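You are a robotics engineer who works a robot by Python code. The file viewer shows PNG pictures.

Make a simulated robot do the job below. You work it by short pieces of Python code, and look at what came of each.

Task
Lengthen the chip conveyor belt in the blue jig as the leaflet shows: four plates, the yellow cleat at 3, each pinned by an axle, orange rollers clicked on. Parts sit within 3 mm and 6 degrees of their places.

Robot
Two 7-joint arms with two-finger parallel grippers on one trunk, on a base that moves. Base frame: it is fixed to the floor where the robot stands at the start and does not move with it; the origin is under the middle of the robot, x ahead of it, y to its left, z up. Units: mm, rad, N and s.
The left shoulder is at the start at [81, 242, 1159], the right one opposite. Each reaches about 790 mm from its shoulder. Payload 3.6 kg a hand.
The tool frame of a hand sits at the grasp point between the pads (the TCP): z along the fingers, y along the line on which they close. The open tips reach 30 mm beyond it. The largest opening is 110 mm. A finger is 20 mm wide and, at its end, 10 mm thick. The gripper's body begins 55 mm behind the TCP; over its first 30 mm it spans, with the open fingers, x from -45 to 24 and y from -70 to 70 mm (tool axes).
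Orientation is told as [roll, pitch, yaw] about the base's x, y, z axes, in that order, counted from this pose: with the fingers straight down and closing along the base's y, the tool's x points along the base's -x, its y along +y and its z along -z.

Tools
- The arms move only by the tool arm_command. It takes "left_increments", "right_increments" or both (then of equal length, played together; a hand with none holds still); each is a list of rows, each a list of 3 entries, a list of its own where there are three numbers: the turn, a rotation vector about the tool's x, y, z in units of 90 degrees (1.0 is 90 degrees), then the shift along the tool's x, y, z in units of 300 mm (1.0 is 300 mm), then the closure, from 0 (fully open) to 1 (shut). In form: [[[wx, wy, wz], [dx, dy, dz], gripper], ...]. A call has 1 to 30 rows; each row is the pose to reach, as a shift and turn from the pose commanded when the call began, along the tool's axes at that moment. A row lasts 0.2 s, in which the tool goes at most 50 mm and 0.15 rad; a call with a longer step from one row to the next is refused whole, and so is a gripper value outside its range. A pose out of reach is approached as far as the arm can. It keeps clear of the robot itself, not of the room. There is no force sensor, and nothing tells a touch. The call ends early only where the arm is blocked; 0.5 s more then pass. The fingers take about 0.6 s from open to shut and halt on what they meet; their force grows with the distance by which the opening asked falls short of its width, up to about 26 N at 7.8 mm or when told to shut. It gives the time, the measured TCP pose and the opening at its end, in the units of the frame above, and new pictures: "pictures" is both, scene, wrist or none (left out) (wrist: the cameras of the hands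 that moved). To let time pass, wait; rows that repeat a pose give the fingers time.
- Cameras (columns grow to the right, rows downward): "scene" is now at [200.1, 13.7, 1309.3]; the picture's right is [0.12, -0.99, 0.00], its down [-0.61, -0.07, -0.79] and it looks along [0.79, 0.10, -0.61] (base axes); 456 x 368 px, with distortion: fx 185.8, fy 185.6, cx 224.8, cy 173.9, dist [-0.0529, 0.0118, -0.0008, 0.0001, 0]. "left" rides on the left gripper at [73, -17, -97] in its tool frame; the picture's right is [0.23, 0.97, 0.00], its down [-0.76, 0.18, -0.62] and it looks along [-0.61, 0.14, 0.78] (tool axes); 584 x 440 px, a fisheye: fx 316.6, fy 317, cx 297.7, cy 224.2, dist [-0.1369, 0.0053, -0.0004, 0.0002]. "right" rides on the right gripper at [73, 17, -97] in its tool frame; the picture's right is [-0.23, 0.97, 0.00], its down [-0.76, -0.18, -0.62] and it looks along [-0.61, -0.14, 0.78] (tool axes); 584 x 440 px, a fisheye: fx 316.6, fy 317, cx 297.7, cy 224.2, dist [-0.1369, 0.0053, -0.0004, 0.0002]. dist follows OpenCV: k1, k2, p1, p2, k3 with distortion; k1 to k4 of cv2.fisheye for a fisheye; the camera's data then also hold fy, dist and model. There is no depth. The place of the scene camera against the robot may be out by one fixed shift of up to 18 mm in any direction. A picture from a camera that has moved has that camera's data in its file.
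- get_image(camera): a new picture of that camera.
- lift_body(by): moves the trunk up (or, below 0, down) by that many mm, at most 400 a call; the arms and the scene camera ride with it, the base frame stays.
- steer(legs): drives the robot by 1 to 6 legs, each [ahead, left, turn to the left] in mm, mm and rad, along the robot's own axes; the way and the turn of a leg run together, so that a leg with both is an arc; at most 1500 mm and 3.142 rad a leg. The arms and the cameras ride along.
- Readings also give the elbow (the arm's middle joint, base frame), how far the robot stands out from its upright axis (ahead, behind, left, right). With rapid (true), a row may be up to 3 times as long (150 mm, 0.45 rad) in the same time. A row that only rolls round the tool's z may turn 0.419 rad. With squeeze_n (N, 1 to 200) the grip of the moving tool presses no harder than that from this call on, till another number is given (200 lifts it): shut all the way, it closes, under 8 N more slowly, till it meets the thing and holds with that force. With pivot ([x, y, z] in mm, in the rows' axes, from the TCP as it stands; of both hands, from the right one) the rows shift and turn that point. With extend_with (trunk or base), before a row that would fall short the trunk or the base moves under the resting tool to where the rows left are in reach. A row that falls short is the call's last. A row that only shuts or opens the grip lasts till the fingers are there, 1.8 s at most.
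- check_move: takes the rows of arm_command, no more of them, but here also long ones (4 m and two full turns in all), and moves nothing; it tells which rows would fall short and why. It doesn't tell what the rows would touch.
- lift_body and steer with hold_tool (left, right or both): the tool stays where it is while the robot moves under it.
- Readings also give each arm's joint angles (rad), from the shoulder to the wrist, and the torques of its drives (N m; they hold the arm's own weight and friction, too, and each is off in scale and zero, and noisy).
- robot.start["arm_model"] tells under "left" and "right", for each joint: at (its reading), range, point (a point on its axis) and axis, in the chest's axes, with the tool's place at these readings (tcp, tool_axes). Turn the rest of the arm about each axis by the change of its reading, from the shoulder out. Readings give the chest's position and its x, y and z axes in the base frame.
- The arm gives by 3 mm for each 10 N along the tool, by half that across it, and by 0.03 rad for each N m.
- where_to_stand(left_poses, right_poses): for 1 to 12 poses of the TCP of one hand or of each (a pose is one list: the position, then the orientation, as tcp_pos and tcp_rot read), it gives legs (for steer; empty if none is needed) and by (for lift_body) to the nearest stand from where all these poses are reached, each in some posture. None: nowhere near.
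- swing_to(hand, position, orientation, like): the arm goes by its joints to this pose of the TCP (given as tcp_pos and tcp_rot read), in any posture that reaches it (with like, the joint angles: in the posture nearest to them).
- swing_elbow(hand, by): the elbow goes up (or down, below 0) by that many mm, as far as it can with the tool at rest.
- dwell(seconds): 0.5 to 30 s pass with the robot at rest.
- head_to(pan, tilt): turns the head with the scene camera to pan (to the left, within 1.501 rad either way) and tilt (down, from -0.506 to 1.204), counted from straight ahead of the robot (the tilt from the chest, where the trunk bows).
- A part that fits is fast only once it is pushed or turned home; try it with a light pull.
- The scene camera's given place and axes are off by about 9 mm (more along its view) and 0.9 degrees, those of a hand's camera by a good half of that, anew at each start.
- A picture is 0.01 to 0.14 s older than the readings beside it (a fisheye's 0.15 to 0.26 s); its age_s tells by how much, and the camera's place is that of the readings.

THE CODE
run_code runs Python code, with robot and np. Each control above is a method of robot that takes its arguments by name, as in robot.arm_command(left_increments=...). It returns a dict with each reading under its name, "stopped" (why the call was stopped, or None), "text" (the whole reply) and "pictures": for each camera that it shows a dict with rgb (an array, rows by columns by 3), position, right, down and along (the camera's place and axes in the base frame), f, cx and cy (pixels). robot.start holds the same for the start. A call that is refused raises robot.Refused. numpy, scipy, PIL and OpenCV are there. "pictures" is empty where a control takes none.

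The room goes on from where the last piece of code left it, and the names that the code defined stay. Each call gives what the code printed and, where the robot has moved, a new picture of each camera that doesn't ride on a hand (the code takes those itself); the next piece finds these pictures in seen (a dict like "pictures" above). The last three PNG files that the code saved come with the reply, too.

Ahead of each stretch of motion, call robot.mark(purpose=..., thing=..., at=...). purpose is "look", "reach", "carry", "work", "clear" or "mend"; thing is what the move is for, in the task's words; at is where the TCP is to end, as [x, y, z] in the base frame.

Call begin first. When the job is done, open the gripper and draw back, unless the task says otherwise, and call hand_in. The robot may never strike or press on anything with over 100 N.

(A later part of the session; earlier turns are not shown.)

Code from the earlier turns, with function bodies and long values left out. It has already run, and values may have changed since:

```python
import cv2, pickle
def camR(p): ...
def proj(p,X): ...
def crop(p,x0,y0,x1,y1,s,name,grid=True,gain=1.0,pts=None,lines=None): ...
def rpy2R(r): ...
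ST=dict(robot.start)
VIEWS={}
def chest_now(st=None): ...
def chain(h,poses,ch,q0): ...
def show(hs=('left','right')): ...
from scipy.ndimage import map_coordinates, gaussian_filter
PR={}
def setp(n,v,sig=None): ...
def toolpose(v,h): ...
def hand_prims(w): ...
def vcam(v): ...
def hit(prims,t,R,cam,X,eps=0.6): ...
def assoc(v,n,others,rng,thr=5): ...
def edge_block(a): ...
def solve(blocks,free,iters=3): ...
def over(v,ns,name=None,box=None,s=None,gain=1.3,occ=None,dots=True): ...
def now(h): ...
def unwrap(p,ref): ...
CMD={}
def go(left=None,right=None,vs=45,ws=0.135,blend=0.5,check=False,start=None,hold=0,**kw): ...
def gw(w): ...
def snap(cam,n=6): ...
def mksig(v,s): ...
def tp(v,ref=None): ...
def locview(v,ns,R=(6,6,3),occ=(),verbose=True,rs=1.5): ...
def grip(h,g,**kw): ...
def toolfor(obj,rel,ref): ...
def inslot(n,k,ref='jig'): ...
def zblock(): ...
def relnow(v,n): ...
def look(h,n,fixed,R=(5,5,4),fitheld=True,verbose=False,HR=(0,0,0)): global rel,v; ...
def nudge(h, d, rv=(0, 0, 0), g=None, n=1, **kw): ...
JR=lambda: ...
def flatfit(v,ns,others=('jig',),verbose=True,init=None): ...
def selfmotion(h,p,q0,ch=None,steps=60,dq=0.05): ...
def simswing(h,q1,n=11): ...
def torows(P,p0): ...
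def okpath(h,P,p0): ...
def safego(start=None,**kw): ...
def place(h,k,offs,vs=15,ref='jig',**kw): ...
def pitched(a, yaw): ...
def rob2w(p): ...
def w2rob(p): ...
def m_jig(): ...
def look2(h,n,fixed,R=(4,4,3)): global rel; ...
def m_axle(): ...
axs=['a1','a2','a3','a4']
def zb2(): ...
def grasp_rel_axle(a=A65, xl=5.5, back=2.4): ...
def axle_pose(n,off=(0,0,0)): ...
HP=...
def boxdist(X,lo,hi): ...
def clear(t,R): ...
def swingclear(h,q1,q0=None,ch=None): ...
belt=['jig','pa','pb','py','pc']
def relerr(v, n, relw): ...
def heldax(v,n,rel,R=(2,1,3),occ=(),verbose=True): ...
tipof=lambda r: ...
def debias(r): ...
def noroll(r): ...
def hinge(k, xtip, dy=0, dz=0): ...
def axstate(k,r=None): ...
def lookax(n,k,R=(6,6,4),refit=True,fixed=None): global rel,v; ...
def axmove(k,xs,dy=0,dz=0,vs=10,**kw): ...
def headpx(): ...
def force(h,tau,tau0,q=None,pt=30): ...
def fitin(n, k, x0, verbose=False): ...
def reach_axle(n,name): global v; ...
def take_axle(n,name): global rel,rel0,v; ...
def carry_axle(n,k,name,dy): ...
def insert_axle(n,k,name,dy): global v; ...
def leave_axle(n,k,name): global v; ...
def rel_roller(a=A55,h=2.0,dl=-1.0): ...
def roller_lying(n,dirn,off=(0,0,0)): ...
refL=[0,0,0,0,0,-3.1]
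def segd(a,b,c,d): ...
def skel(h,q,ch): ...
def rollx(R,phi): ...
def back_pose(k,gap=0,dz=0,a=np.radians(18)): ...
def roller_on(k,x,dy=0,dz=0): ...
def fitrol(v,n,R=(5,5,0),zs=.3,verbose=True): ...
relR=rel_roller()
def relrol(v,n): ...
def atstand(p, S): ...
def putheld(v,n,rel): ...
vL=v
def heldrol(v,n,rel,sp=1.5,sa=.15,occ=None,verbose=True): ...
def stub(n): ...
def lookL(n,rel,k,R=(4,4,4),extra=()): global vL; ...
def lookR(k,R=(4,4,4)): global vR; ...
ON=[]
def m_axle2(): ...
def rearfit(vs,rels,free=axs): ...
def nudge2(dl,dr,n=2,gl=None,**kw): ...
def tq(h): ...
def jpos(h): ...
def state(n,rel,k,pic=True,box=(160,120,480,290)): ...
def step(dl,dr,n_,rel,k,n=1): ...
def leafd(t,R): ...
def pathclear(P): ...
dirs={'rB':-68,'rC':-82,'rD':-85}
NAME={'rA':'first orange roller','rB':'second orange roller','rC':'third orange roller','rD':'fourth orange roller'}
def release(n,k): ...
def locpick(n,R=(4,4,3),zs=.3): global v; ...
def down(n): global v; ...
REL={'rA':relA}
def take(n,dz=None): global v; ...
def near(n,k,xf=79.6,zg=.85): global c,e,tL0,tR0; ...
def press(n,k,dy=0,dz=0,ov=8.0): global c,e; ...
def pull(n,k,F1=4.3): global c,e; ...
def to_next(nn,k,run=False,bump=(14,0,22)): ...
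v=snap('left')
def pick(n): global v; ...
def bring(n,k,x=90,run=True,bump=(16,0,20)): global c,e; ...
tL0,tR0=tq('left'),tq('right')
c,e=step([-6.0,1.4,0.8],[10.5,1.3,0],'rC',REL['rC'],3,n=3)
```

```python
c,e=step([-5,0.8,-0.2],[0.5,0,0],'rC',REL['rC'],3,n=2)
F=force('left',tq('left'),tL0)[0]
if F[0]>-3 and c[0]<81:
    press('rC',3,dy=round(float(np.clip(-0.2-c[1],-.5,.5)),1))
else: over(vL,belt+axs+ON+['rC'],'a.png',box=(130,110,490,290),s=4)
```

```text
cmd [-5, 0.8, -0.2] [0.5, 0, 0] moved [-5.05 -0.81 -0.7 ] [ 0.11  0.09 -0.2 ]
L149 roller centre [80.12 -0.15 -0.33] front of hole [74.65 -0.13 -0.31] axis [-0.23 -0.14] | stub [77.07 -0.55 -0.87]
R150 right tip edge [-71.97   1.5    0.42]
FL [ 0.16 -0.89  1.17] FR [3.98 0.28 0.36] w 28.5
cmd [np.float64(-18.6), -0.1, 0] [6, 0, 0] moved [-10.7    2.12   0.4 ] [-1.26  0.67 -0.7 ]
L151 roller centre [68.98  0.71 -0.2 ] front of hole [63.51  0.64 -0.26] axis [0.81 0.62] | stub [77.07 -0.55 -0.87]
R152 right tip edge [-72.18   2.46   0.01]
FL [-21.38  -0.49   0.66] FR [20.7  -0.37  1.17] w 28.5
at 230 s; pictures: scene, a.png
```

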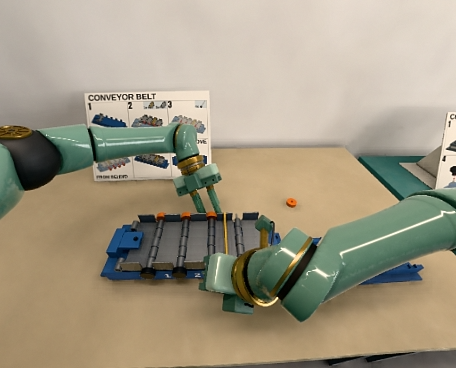

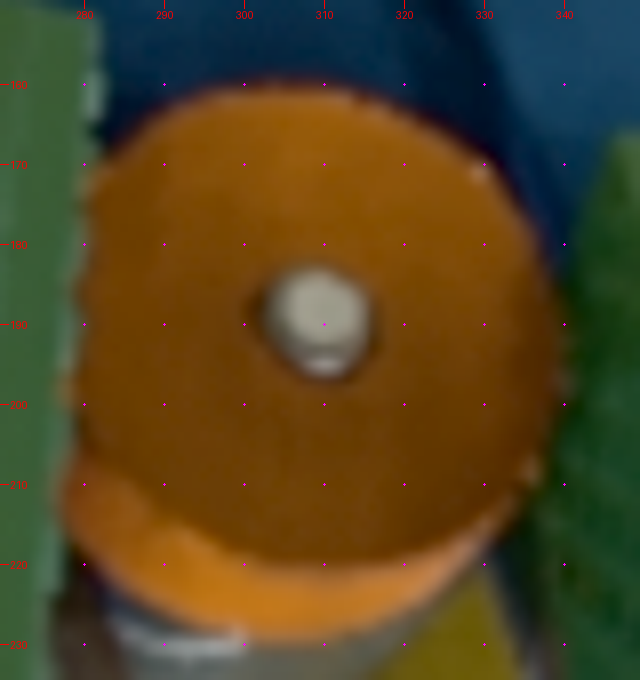

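```python
c,e=step([11.0,0,0],[-10,0,0],'rC',REL['rC'],3,n=3)
crop(VIEWS[vL]['p'],270,150,350,235,8,'a.png',gain=1.5)
to_next('rD',3)
G=toolfor(roller_lying('rD',np.radians(dirs['rD'])),relR,refL); print(G,pathclear([G]),clear(G[:3],rpy2R(G[3:])))
ch=chest_now(); oL=chain('left',[tp(vL,refL),G],ch,ST['left_joint angles'])[-1]; b=back_pose(4,9); oR=chain('right',[tp(vR,refL),b],ch,ST['right_joint angles'])[-1]; print(oL,oR)
SL,SR=skel('left',oL[0],ch),skel('right',oR[0],ch); print(np.array(SL),np.array(SR)); print(min(segd(*SL[i:i+2],*SR[j:j+2]) for i in range(3) for j in range(3)))
camR_=b[:3]+rpy2R(b[3:])@[73,17,-97]; print('right cam',camR_,[round(segd(*SL[i:i+2],camR_,camR_)) for i in range(3)])
```

```text
cmd [11.0, 0, 0] [-10, 0, 0] moved [ 3.   -0.17 -0.9 ] [-2.29 -1.57  0.6 ]
L153 roller centre [69.35 -0.35 -0.83] front of hole [63.88 -0.36 -0.8 ] axis [ 0.13 -0.33] | stub [77.07 -0.55 -0.87]
R154 right tip edge [-74.94   1.56   0.46]
FL [ 5.13 -1.65 -1.42] FR [ 0.07 -0.68  0.53] w 28.8
left 17 rows: every row is in reach
right 17 rows: every row is in reach
{'belt': [0, 13, 16, 19, 23, 27, 31, 36, 41, 46, 39, 26, 13, 5, 9, 11, 14], 'table': [34, 37, 38, 39, 41, 43, 46, 47, 48, 50, 49, 46, 43, 40, 37, 34, 33], 'leaf': [74, 70, 77, 87, 104, 123, 140, 146, 153, 160, 156, 154, 154, 157, 155, 153, 153]} [3, 5, 7, 8, 9, 10, 10, 10, 10, 10, 10, 9, 9, 9, 9, 8, 8]
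[793.29 -25.68 874.79   0.     0.96  -4.63] {'belt': [14], 'table': [1], 'leaf': [154]} {'belt': np.float64(14.079116849805317), 'table': np.float64(1.395408874330883), 'rack': np.float64(63.60083545469051)}
(array([ 1.34, -0.02, -1.37,  0.78, -1.45,  0.82, -1.21]), np.float64(0.019618832902049105), array([ 583.76,  335.3 , 1038.  ]), np.float64(0.3850800454884465)) (array([ 1.23,  0.63, -1.4 ,  2.44,  1.31, -1.52, -1.04]), np.float64(3.302665820197353e-06), array([ 462.94, -266.57, 1027.2 ]), np.float64(0.0724343851431235))
[[ 300.8   401.05 1155.42]
 [ 583.76  335.3  1038.  ]
 [ 779.79  129.35  983.69]
 [ 789.4    19.21  906.33]] [[ 246.82  -79.3  1155.46]
 [ 462.94 -266.57 1027.2 ]
 [ 477.28   17.95 1078.72]
 [ 515.25   84.38  967.53]]
227.26755711385346
right cam [ 574.21   41.71 1013.16] [295, 210, 222]
at 231 s; pictures: scene, a.png
```

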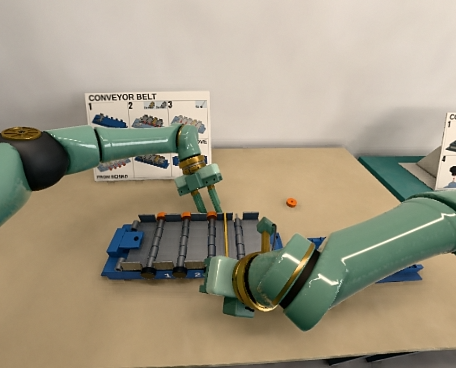

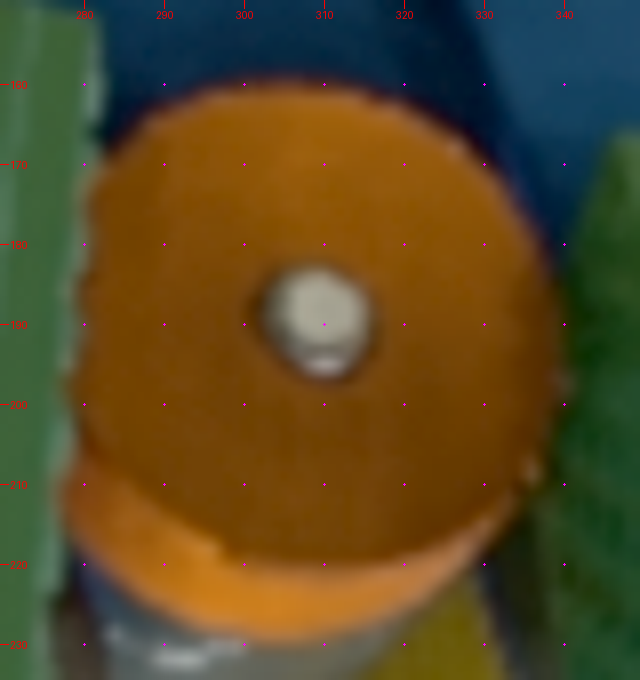

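```python
def clear(t,R):
    X=t+HP@R.T; Xj=(X-PR['jig'][:3])@JR()
    return dict(belt=min(boxdist(Xj,[-72,-296,-60],[65,95,36]),boxdist(Xj,[-72,-240,-60],[80,95,16]),boxdist(Xj,[-62,-337,-60],[62,95,-7])),table=boxdist(X,[390,-440,0],[1130,830,848]),rack=boxdist(X,[540,-295,0],[710,-55,897]))
for dd in (-85,-90,-95):
    dirs['rD']=dd; print(dd); to_next('rD',3,bump=(22,0,24))
    G=toolfor(roller_lying('rD',np.radians(dd)),relR,refL); print(pathclear([G]),chain('left',[tp(vL,refL),G],ch,ST['left_joint angles'])[-1])
```

```text
-85
left 17 rows: every row is in reach
right 17 rows: every row is in reach
{'belt': [0, 14, 17, 21, 26, 31, 36, 46, 57, 55, 47, 36, 26, 24, 26, 27, 27], 'table': [34, 37, 38, 40, 42, 44, 47, 48, 50, 52, 51, 48, 44, 41, 37, 35, 33], 'leaf': [74, 70, 76, 86, 102, 121, 136, 142, 149, 155, 151, 150, 152, 155, 153, 152, 153]} [3, 5, 7, 8, 9, 10, 10, 10, 10, 10, 10, 9, 9, 9, 9, 8, 8]
{'belt': [29], 'table': [1], 'leaf': [154]} (array([ 1.34, -0.02, -1.37,  0.78, -1.45,  0.82, -1.21]), np.float64(0.019618832902049105), array([ 583.76,  335.3 , 1038.  ]), np.float64(0.3850800454884465))
-90
left 17 rows: every row is in reach
right 17 rows: every row is in reach
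{'belt': [0, 14, 18, 22, 26, 31, 37, 46, 57, 56, 49, 39, 32, 31, 34, 34, 33], 'table': [34, 37, 38, 40, 42, 44, 47, 48, 50, 52, 51, 48, 44, 41, 37, 35, 33], 'leaf': [74, 69, 75, 86, 103, 123, 135, 141, 149, 150, 147, 146, 148, 150, 147, 147, 148]} [3, 5, 7, 8, 9, 10, 10, 10, 10, 10, 10, 9, 9, 9, 9, 8, 8]
{'belt': [40], 'table': [1], 'leaf': [152]} (array([ 1.35, -0.08, -1.34,  0.62, -1.38,  0.96, -1.45]), np.float64(0.02074837413801288), array([ 580.77,  315.22, 1043.94]), np.float64(0.318930013312682))
-95
left 18 rows: every row is in reach
right 18 rows: every row is in reach
{'belt': [0, 14, 17, 21, 25, 30, 35, 42, 52, 60, 56, 49, 41, 37, 39, 43, 43, 43], 'table': [34, 37, 38, 40, 41, 43, 46, 48, 49, 51, 52, 50, 47, 43, 40, 37, 34, 33], 'leaf': [74, 69, 74, 83, 99, 118, 132, 137, 144, 149, 144, 142, 143, 145, 144, 143, 144, 146]} [3, 5, 6, 8, 9, 9, 10, 10, 10, 10, 10, 10, 9, 9, 9, 8, 8, 8]
{'belt': [46], 'table': [1], 'leaf': [152]} (array([ 1.4 , -0.23, -1.3 ,  0.28, -1.33,  1.17, -1.77]), np.float64(0.021965958028735924), array([ 570.06,  271.5 , 1061.13]), np.float64(0.17101494856142785))
at 231 s; pictures: scene
```

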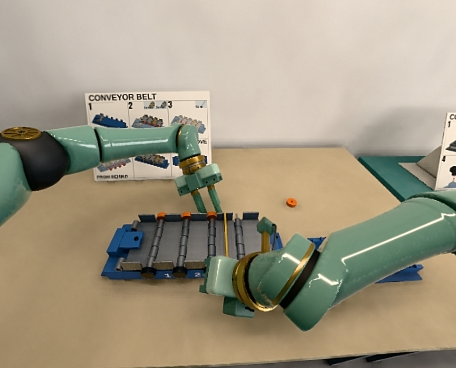

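```python
dirs['rD']=-87
release('rC',3)
to_next('rD',3,run=True,bump=(22,0,24))
v=snap('left'); over(v,belt+axs+ON+['rD'],'a.png',box=(0,0,584,440),s=2); show()
```

```text
w 43.7
left 17 rows: every row is in reach
right 17 rows: every row is in reach
{'belt': [0, 14, 18, 21, 26, 31, 37, 46, 57, 55, 48, 37, 28, 27, 29, 30, 29], 'table': [34, 37, 38, 40, 42, 44, 47, 48, 50, 52, 51, 48, 44, 41, 37, 35, 33], 'leaf': [74, 69, 76, 86, 102, 122, 136, 141, 149, 153, 149, 149, 150, 154, 151, 150, 151]} [3, 5, 7, 8, 9, 10, 10, 10, 10, 10, 10, 9, 9, 9, 9, 8, 8]
left 17 rows; err [-1.87 -0.14  2.01] [2.  0.1 3.8] w 45.4 q [ 1.42  0.09 -1.43  0.95 -1.41  0.84 -1.13]
right 17 rows; err [-1.4   4.13  0.77] [ 3.6  8.1 -5.8] w 0.0 q [ 1.65  0.61 -1.8   2.45  1.17 -1.2  -0.87]
left [791.1  -7.8 908.8] [0.002, 0.96, 1.627] w 45.4 q [ 1.42  0.09 -1.43  0.95 -1.41  0.84 -1.13] el [594.1, 369.7, 1057.4]
right [529.3 115.6 923. ] [-0.542, 0.279, 3.032] w 0.0 q [ 1.65  0.61 -1.8   2.45  1.17 -1.2  -0.87] el [497.8, -261.9, 1118.0]
t 236.0 base [190.7, 168.9, -0.109] chest [255.5, 161.8, 1157.4]
at 236 s; pictures: scene, a.png
```

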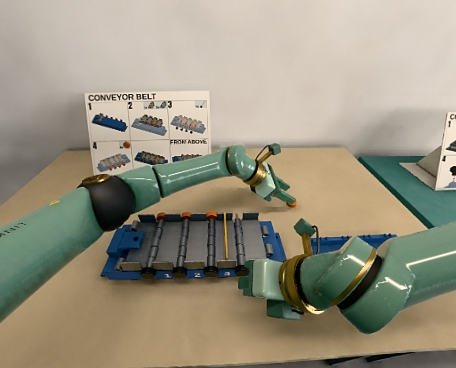

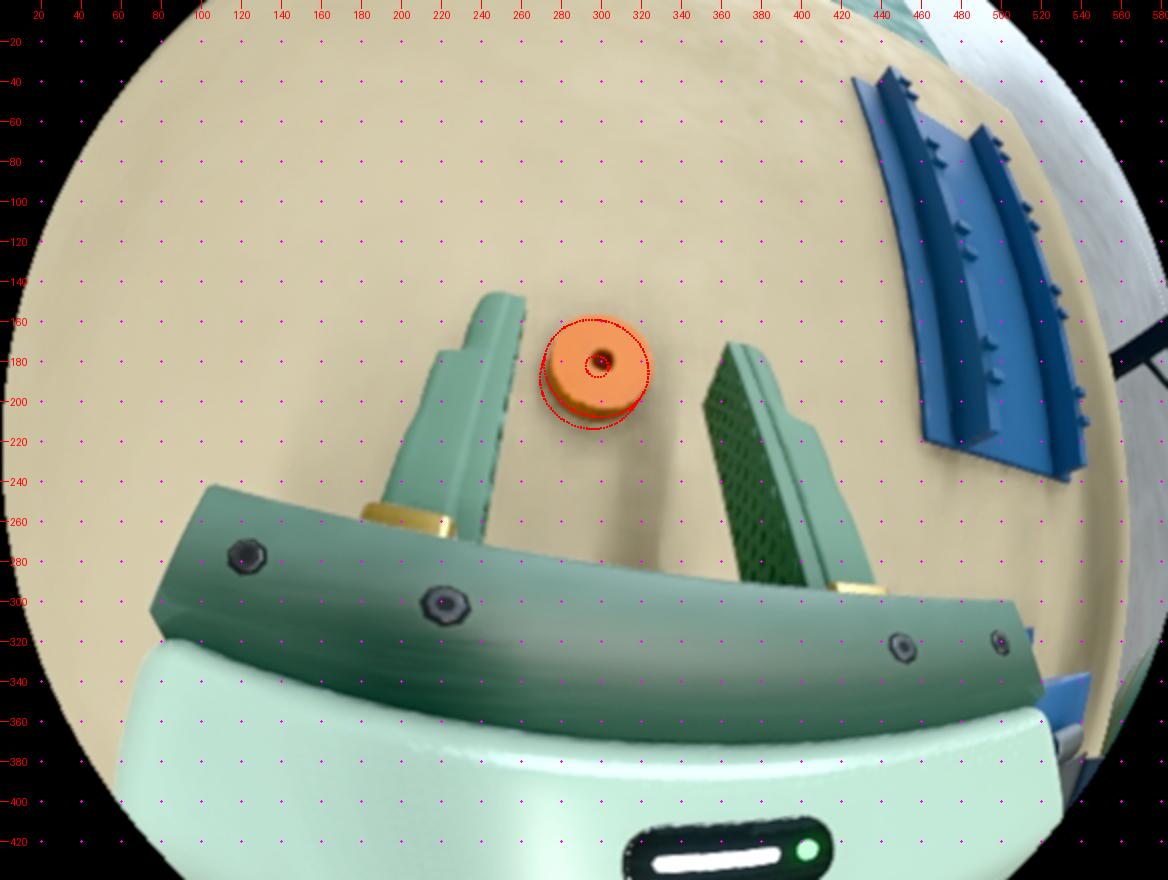

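```python
locpick_belt=locpick
def locpick(n,R=None,zs=.3):
    PR['dv_'+v][:]=0; d=np.array([.7,1.7,-.1])-(tp(v,CMD['left'])[:3]-now('left')[:3]); PR['dv_'+v][:3]=camR(VIEWS[v]['p'])@d
    print('true-meas',tp(v,CMD['left'])[:3]-now('left')[:3]); fitrol(v,n,zs=zs); print('relerr',relerr(v,n,relR)[0])
fitrol_=locpick('rD'); x=PR['rD'].copy(); fitrol(v,'rD',zs=3); zsz=PR['rD'][2]; PR['rD']=x
assert 849<zsz<854.5
ok=pick('rD')
```

```text
true-meas [ 0.7  1.7 -0.1]
fit: L155/rD n122 0.25
rD [792.77 -44.17 852.29] deg [  0.   -89.94   0.  ] sd [0.07 0.13 0.25] [0. 0. 0.]
relerr [-34.73   1.06  20.11]
fit: L155/rD n123 0.30
rD [792.64 -44.78 851.01] deg [  0.   -89.94   0.  ] sd [0.08 0.22 0.47] [0. 0. 0.]
{'belt': [31], 'table': [1], 'leaf': [154]}
left 5 rows; err [ 0.68 -1.37 -0.39] [ 1.  12.1 -0.2] w 40.6 q [ 1.35 -0.02 -1.4   0.76 -1.37  0.84 -1.29]
true-meas [ 0.7  1.7 -0.1]
fit: L156/rD n145 0.40
rD [793.87 -44.34 851.8 ] deg [  0.   -89.94   0.  ] sd [0.06 0.1  0.22] [0. 0. 0.]
relerr [-0.76  0.24  0.28]
width 28.4
true-meas [ 0.7  1.7 -0.1]
fit: L157/rD n99 0.51
rD [793.56 -44.25 852.63] deg [  0.   -89.94   0.  ] sd [0.07 0.06 0.05] [0. 0. 0.]
relerr [0.09 0.08 0.05]
rel [-7.22  0.08 27.18] tilt [ 0.   -0.12 -0.04]
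by size [-8.64  0.58 29.49]
at 238 s; pictures: scene, a.png
```

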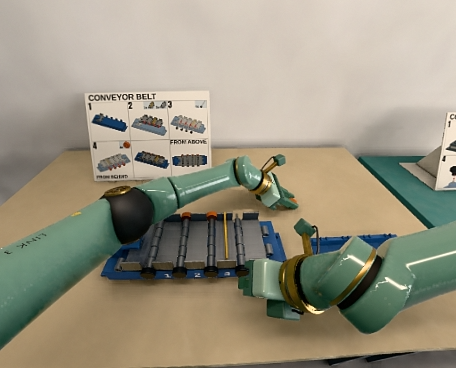

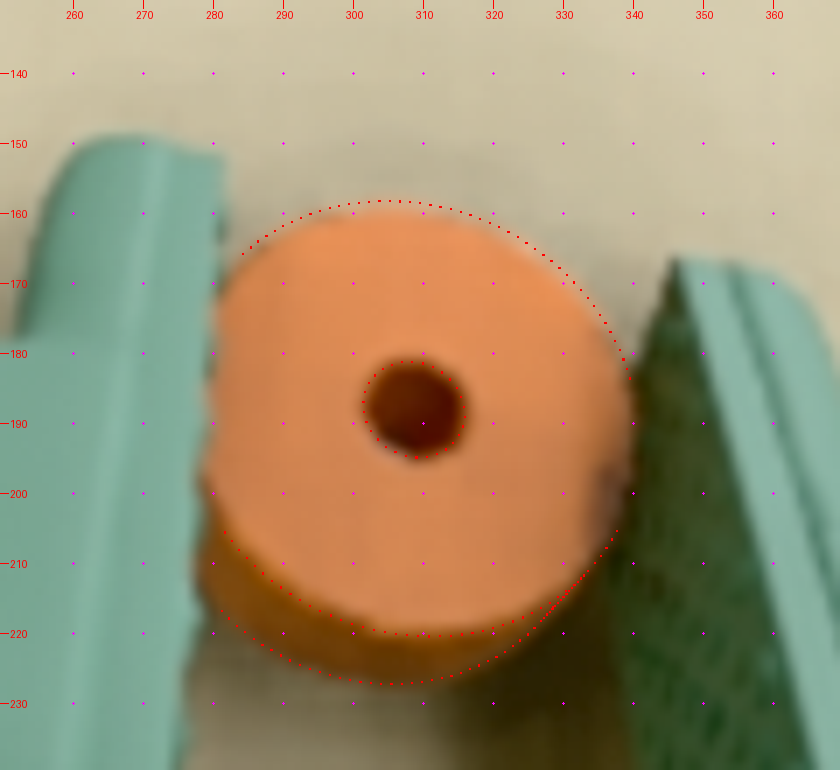

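```python
REL['rD']=(np.array([-8.0,0.35,28.45]),REL['rD'][1])
bring('rD',4,x=89,bump=(22,0,24))
```

```text
left 17 rows: every row is in reach
{'belt': [32, 29, 28, 27, 31, 41, 50, 55, 60, 59, 54, 50, 42, 35, 28, 19, 6], 'table': [14, 28, 32, 36, 40, 44, 46, 45, 43, 42, 41, 38, 37, 36, 35, 33, 32], 'leaf': [157, 161, 162, 164, 162, 160, 160, 162, 161, 152, 144, 135, 112, 90, 71, 63, 70]}
left 17 rows; err [-1.76 -1.1   0.55] [ 6.2  3.6 -0.7] w 28.4 q [ 1.66  0.13 -1.81  0.75 -1.34  1.89 -0.06]
L158 roller centre [90.37 -3.26 -2.17] front of hole [84.9  -3.26 -2.18] axis [0.01 0.18] | stub [78.07 -0.3  -0.16]
R159 right tip edge [-79.51   1.33  -1.26]
rD in hand vs before: shift [ 0.49  0.03 -0.31] axis tilt deg [ 0.  -2.8 -1.7]
at 242 s; pictures: scene, a.png, b.png
```

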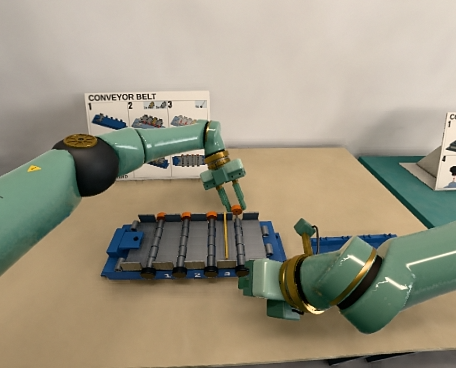

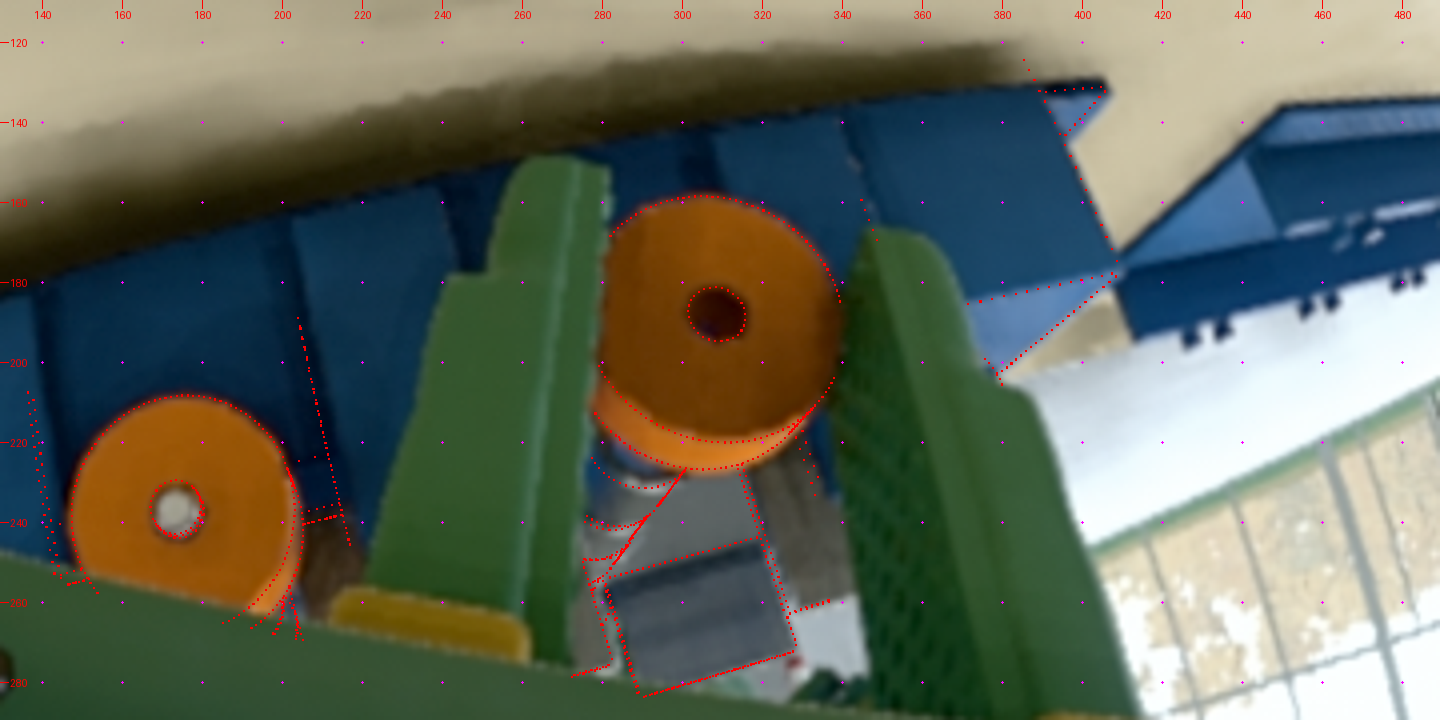

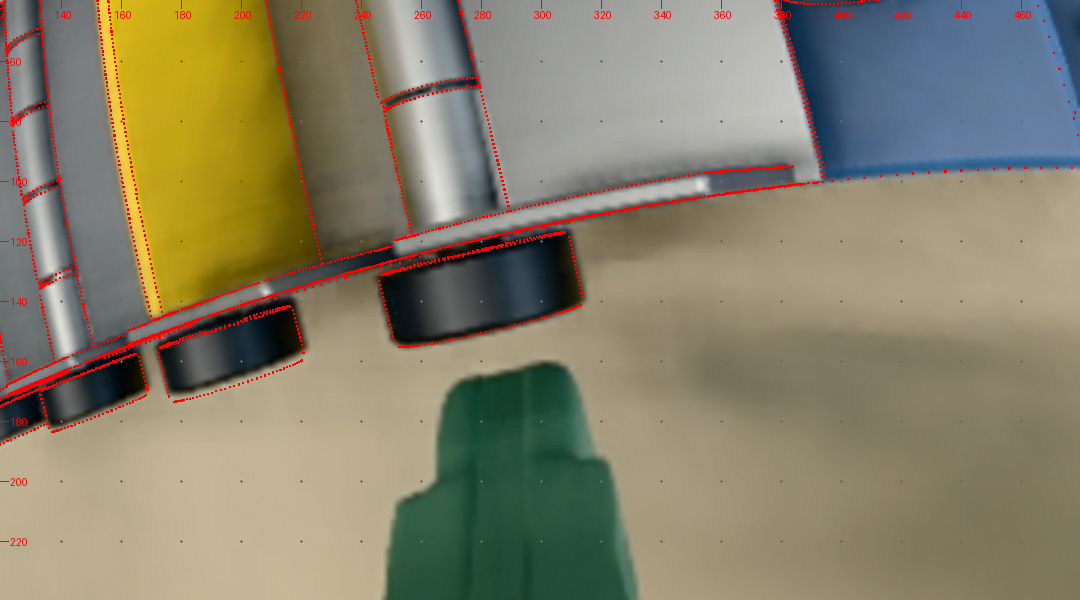

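```python
def refitL(n,k,vs):
    for m in ON: setp(m,PR[m],[1,1,.5,1e-6,.01,.01])
    for w in vs: mksig(w,[5]*3+[3]*3)
    for rg in (3,2,1.5,1.2):
        As=[]
        for w in vs:
            putheld(w,n,REL[n]); oc=belt+axs+ON+[n]
            for m in belt+ON+axs:
                a=assoc(w,m,oc,rg)
                if a is not None and len(a['PI']): As.append(a)
        sd=solve([edge_block(a) for a in As],ON+['dv_'+w for w in vs],2)
    for i,m in enumerate(ON,1): print(m,JR().T@(PR[m][:3]-PR['jig'][:3])-[0,31.75-63.5*i,0],sd[m][:3])
    w=vs[-1]; putheld(w,n,REL[n]); c=JR().T@(PR[n][:3]-PR['jig'][:3])-[0,31.75-63.5*k,0]; print('roller',c,'dv',PR['dv_'+w],sd['dv_'+w],'true-meas',tp(w,CMD['left'])[:3]-now('left')[:3]); return c
c=refitL('rD',4,[vL])
over(vL,belt+axs+ON+['rD'],'a.png',box=(20,110,430,300),s=3.5 if False else 3)
```

```text
rA [69.17 -0.91 -0.07] [0.71 0.62 0.29]
rB [69.59  0.02 -0.69] [1.  1.  0.5]
rC [68.98 -0.49 -0.77] [0.49 0.12 0.18]
roller [89.8  -3.15 -2.27] dv [ 0.38 -2.12 -0.94  4.77 -0.94 -6.48] [0.29 0.22 0.25 1.03 1.32 1.02] true-meas [ 2.62 -1.16 -2.54]
at 242 s; pictures: a.png
```

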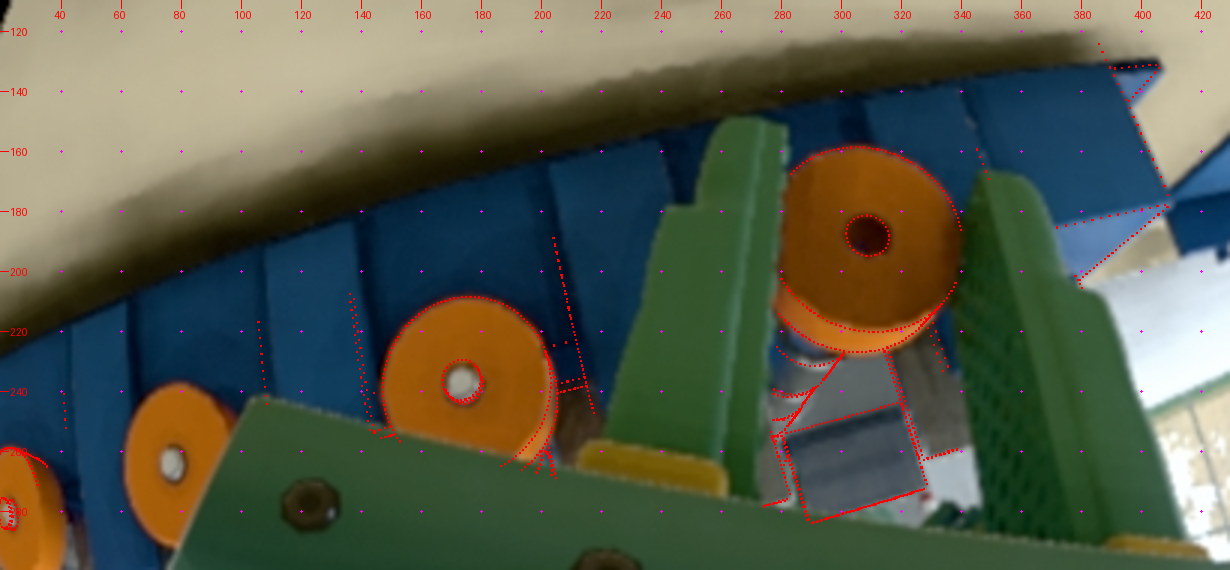

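```python
def perloc(w,w0,dk):
    # localise view w on edge points of view w0, taken dk hinges further left; only periodic rear-face features
    pts=[]
    im0=gaussian_filter(VIEWS[w0]['p']['rgb'].astype(float)[...,2],1.0); im1=gaussian_filter(VIEWS[w]['p']['rgb'].astype(float)[...,2],1.0)
    q0=vcam(w0); Y,Z=np.meshgrid(np.arange(-150,20,.5),np.arange(-56,-18,.5)); k0=4-dk
    X=PR['jig'][:3]+np.c_[np.full(Y.size,62.5),Y.ravel()*-1+31.75-63.5*k0,Z.ravel()]@JR().T
    u0=proj(q0,X); X1=X+JR()[:,1]*(-63.5*dk)
    ok=(u0[:,0]>40)&(u0[:,0]<360)&~hit(hand_prims(34),*toolpose(w0,'left'),q0['position'],X)
    for im in (VIEWS[w0]['p']['rgb'],VIEWS[w]['p']['rgb']):
        org=cv2.dilate(((im[...,0].astype(int)>im[...,2].astype(int)*2+20)|(im[...,1].astype(int)>im[...,2].astype(int)*1.3+8)&(im[...,1].astype(int)>im[...,0].astype(int)*1.25)).astype(np.uint8),np.ones((9,9),np.uint8))
        ok&=map_coordinates(org,[u0[:,1],u0[:,0]],order=0)==0
    u0,X1=u0[ok],X1[ok]; a=np.log(map_coordinates(im0,[u0[:,1],u0[:,0]],order=1)+10)
    from scipy.optimize import least_squares
    d0=PR['dv_'+w].copy(); base=PR['dv_'+w0].copy()
    def f(x):
        PR['dv_'+w]=x[:6].copy(); u=proj(vcam(w),X1); b=np.log(map_coordinates(im1,[u[:,1],u[:,0]],order=1)+10)
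        return np.r_[(b*x[6]+x[7]-a)/.05/10,(x[3:6]-base[3:])/2.5]
    r=least_squares(f,np.r_[d0,1,0],loss='soft_l1',f_scale=.1,diff_step=None,x_scale=[1,1,1,3,3,3,.1,.1]); f(r.x); print(ok.sum(),r.x,np.median(np.abs(r.fun[:-3]))*.5)
import cv2
old=PR['dv_'+vL].copy(); perloc(vL,'L145',1); putheld(vL,'rD',REL['rD']); c=JR().T@(PR['rD'][:3]-PR['jig'][:3])-[0,31.75-63.5*4,0]; print(c,PR['dv_L145'])
over(vL,belt+axs+ON+['rD'],'a.png',box=(20,110,430,300),s=3)
```

```text
19784 [-2.49 -2.28 -4.15  2.41 11.17 -3.73  1.    0.  ] 0.022664631723111395
[92.61 -1.29 -1.72] [-1.03 -2.9  -2.8   2.01 -2.73 -2.27]
at 242 s; pictures: a.png
```

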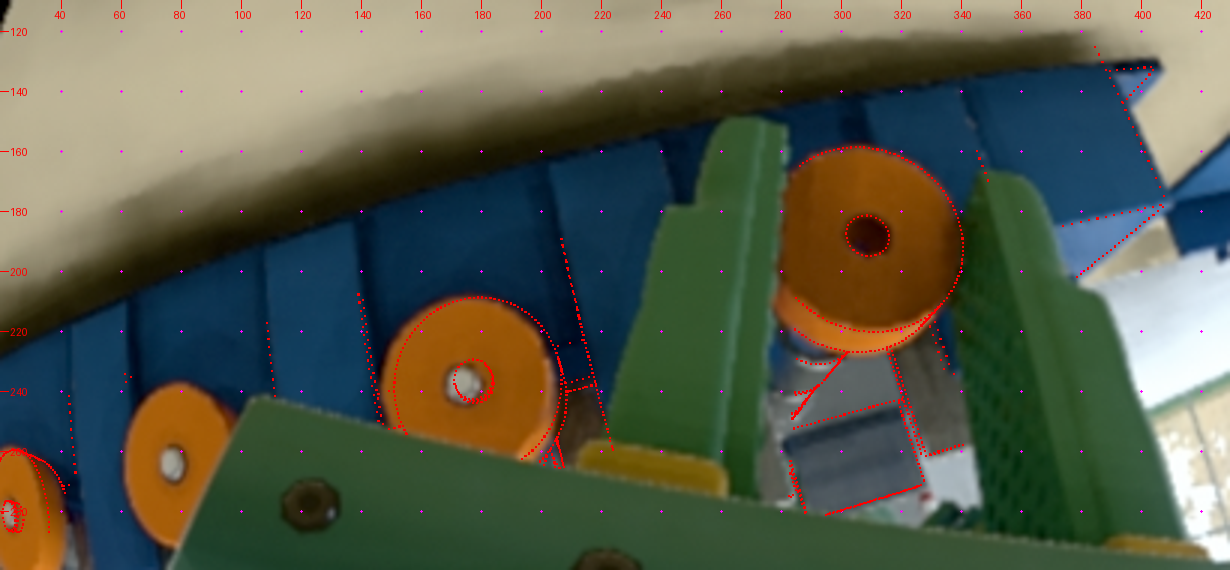

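```python
p=PR['jig'][:3]+JR()@np.array([69.6,31.75-63.5*3+0.3,-0.7]); setp('rC',np.r_[p,0,0,PR['jig'][5]],[1,1,.5,1e-6,.01,.01])
robot.mark(purpose='work',thing=NAME['rD'],at=toolfor(roller_on(4,69.6),REL['rD'],refL)[:3].tolist())
tL0,tR0=tq('left'),tq('right')
c,e=step([-5.8,2.1,1.1],[9.2,-0.5,0.5],'rD',REL['rD'],4,n=3)
over(vL,belt+axs+ON+['rD'],'a.png',box=(20,110,430,300),s=3)
old=PR['dv_'+vL].copy(); perloc(vL,'L147',1); putheld(vL,'rD',REL['rD']); print('periodic',JR().T@(PR['rD'][:3]-PR['jig'][:3])-[0,31.75-63.5*4,0]); PR['dv_'+vL]=old
```

```text
cmd [-5.8, 2.1, 1.1] [9.2, -0.5, 0.5] moved [-5.38  2.21  1.6 ] [ 8.21 -1.77  0.6 ]
L160 roller centre [83.84 -1.08 -0.79] front of hole [78.37 -1.12 -0.78] axis [ 0.41 -0.11] | stub [78.07 -0.3  -0.16]
R161 right tip edge [-71.98   0.68  -0.16]
FL [-0.2   0.26 -0.81] FR [ 4.2  -1.06  0.55] w 28.4
20163 [-2.14 -0.08 -2.11 20.44  8.81  6.63  1.   -0.  ] 0.019843211626863422
periodic [84.33 -0.33  0.19]
at 243 s; pictures: scene, a.png
```

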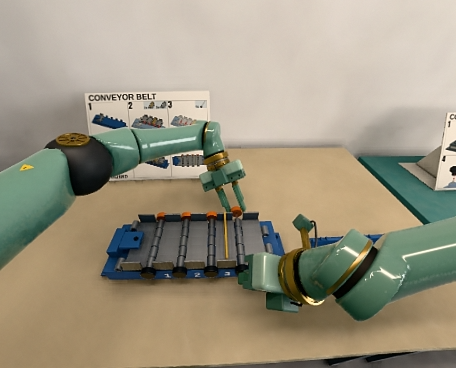

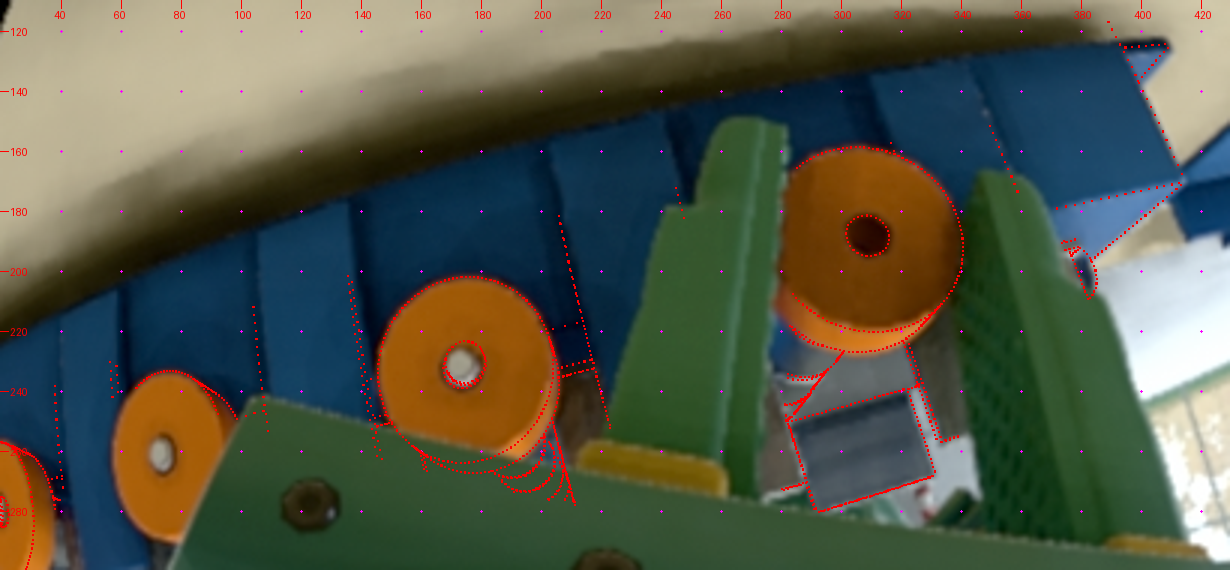

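```python
c,e=step([-4,0.5,0],None,'rD',REL['rD'],4,n=2)
F=force('left',tq('left'),tL0)[0]
if F[0]>-3 and c[0]<81.3:
    press('rD',4,dy=0,ov=8.3)
else: over(vL,belt+axs+ON+['rD'],'a.png',box=(130,110,490,290),s=4)
```

```text
cmd [-4, 0.5, 0] None moved [-5.19  0.4   0.3 ] [ 0.09 -0.11  0.1 ]
L162 roller centre [81.37  0.32  0.26] front of hole [75.9   0.27  0.26] axis [ 0.44 -0.02] | stub [78.07 -0.3  -0.16]
R163 right tip edge [-72.02   0.59   0.27]
FL [-0.3  -0.08  0.1 ] FR [ 4.9   0.   -0.41] w 28.4
at 244 s; pictures: scene, a.png
```

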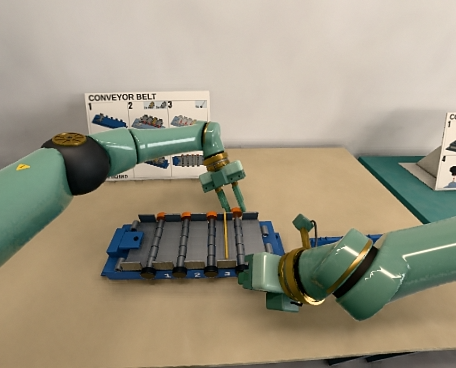

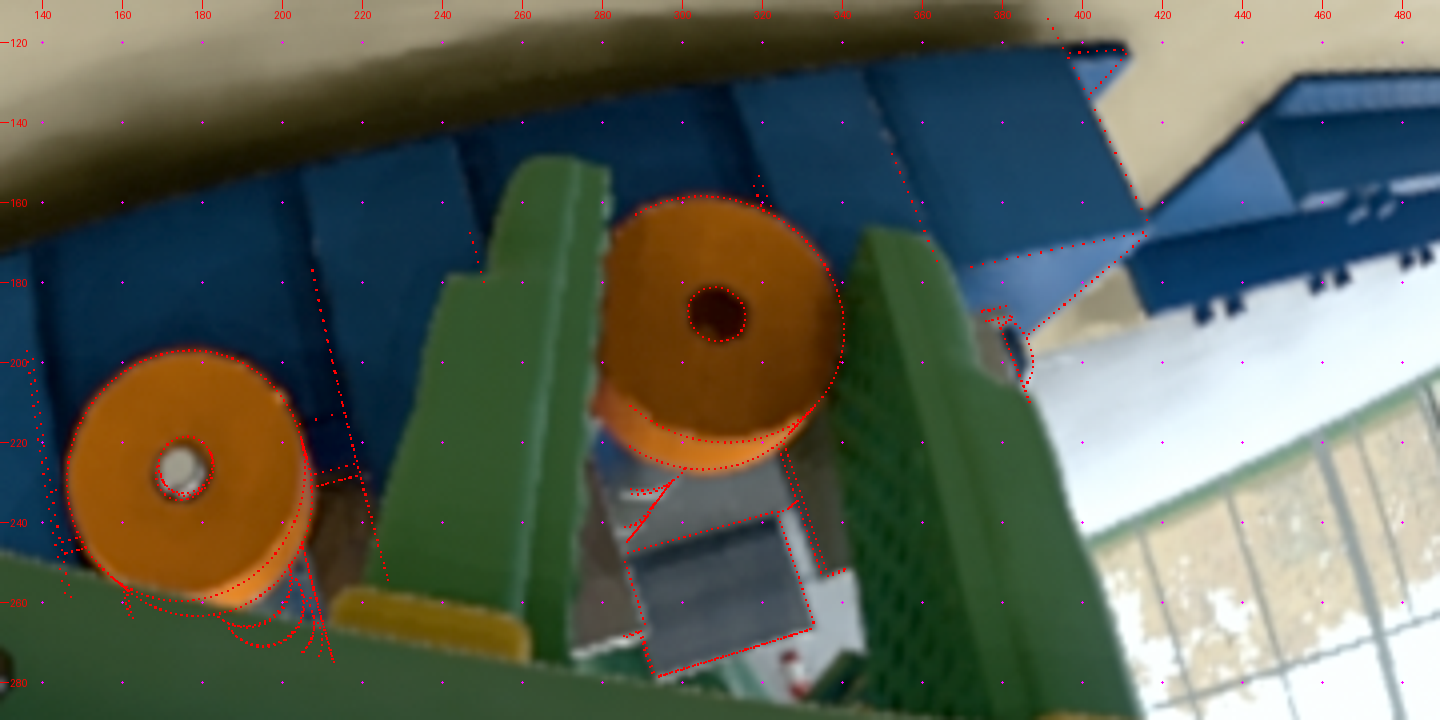

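```python
press('rD',4,dy=-0.2,dz=-0.4,ov=7.7)
```

```text
cmd [np.float64(-19.6), -0.2, -0.4] [6, 0, 0] moved [-10.66   2.71  -0.7 ] [-0.09  0.11 -0.6 ]
L164 roller centre [68.26  0.77  0.11] front of hole [62.79  0.7   0.02] axis [0.68 1.03] | stub [78.07 -0.3  -0.16]
R165 right tip edge [-72.53   0.69  -0.13]
FL [-21.09  -1.37  -0.47] FR [19.77  0.11  0.77] w 28.4
at 245 s; pictures: scene, a.png
```

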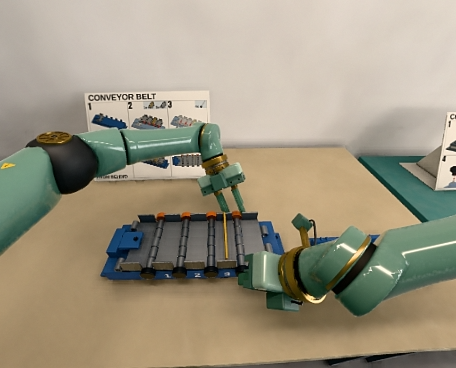

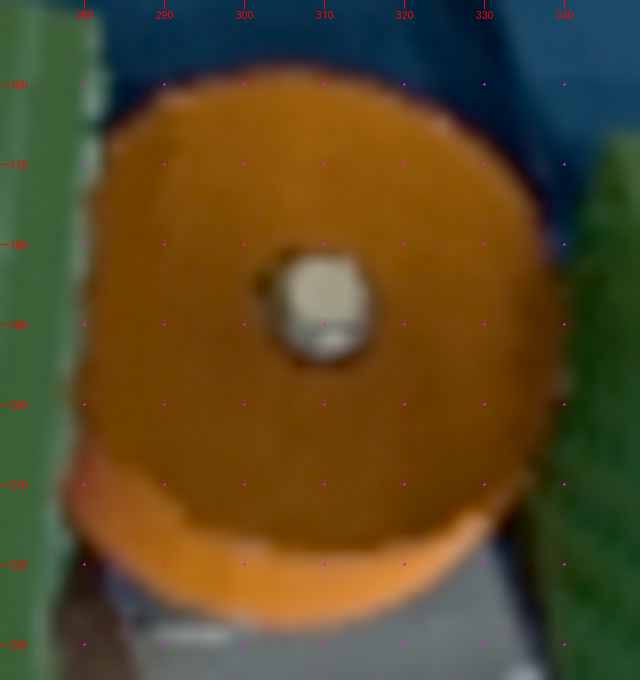

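```python
c,e=step([11.0,0,0],[-10,0,0],'rD',REL['rD'],4,n=3)
crop(VIEWS[vL]['p'],270,150,350,235,8,'a.png',gain=1.5)
```

```text
cmd [11.0, 0, 0] [-10, 0, 0] moved [ 1.98 -3.92 -1.5 ] [-2.63 -0.45  1.2 ]
L166 roller centre [69.96 -0.92 -0.75] front of hole [64.49 -0.92 -0.75] axis [-0.07  0.01] | stub [78.07 -0.3  -0.16]
R167 right tip edge [-75.25   0.16   0.91]
FL [ 5.71 -1.32  1.57] FR [ 0.21 -0.11 -0.92] w 28.4
at 247 s; pictures: scene, a.png
```

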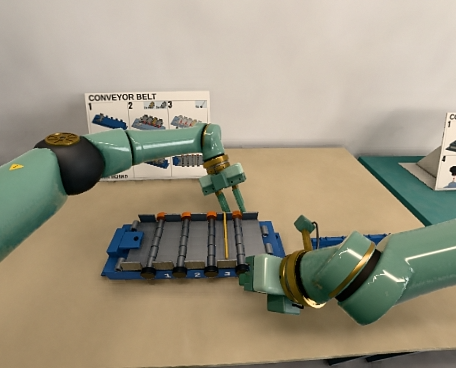

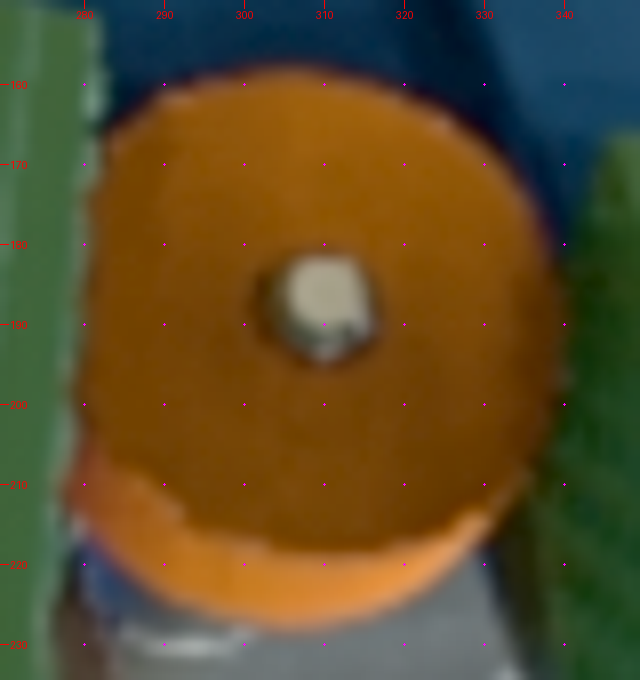

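```python
release('rD',4)
sL=tp(vL,CMD['left']); sR=tp(vR,CMD['right'])
wl=[np.r_[sL[:3]+JR()@[24,0,8],sL[3:]],np.r_[sL[:3]+JR()@[30,75,110],sL[3:],gw(80)]]
wr=[np.r_[sR[:3]+JR()@[-14,0,6],sR[3:]],np.r_[sR[:3]+JR()@[-20,20,85],sR[3:]+[0.25,0.2,0],gw(80)]]
P=go(left=wl,right=wr,start={'left':sL,'right':sR},check=True,vs=35); print(pathclear(P['left']),pathclear(P['right']))
```

```text
w 44.3
left 6 rows: every row is in reach
right 6 rows: every row is in reach
{'belt': [0, 12, 29, 43, 62, 71], 'table': [37, 58, 83, 108, 131, 141], 'leaf': [80, 78, 88, 99, 108, 113]} {'belt': [8, 15, 18, 26, 41, 49], 'table': [43, 59, 78, 98, 116, 124], 'leaf': [358, 372, 383, 394, 403, 406]}
at 248 s; pictures: scene
```

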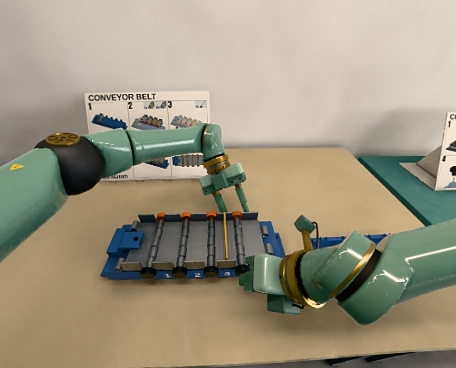

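```python
wl[0]=np.r_[sL[:3]+JR()@[28,0,5],sL[3:]]
robot.mark(purpose='clear',thing='finished conveyor belt',at=wl[-1][:3].tolist())
safego(left=wl,right=wr,start={'left':sL,'right':sR},vs=24)
show()
vL=snap('left'); vR=snap('right'); vS=snap('scene')
allo=belt+axs+ON
locview(vL,allo,R=(5,5,4),rs=3,verbose=False); locview(vR,allo,R=(5,5,4),rs=3,verbose=False)
over(vL,allo,'a.png',box=(0,0,584,300),s=2,dots=False); over(vR,allo,'b.png',box=(0,0,584,300),s=2,dots=False)
```

```text
left 8 rows; err [-1.12 -0.95  1.15] [0.4 3.7 2.1] w 79.5 q [ 1.88  0.37 -1.81  0.97 -1.36  2.07 -0.08]
right 8 rows; err [-0.73  2.62 -0.46] [12.2  1.7  6.4] w 80.1 q [ 2.08  0.27 -1.74  2.5   1.61 -1.59 -0.41]
left [ 745.5  217.7 1027.3] [0.524, -0.539, 2.909] w 79.5 q [ 1.88  0.37 -1.81  0.97 -1.36  2.07 -0.08] el [611.8, 453.8, 1188.3]
right [ 514.   132.9 1007.6] [-0.286, 0.475, 3.039] w 80.1 q [ 2.08  0.27 -1.74  2.5   1.61 -1.59 -0.41] el [529.5, -167.4, 1250.5]
t 250.0 base [190.7, 168.9, -0.109] chest [255.5, 162.0, 1157.4]
at 250 s; pictures: scene, a.png, b.png
```

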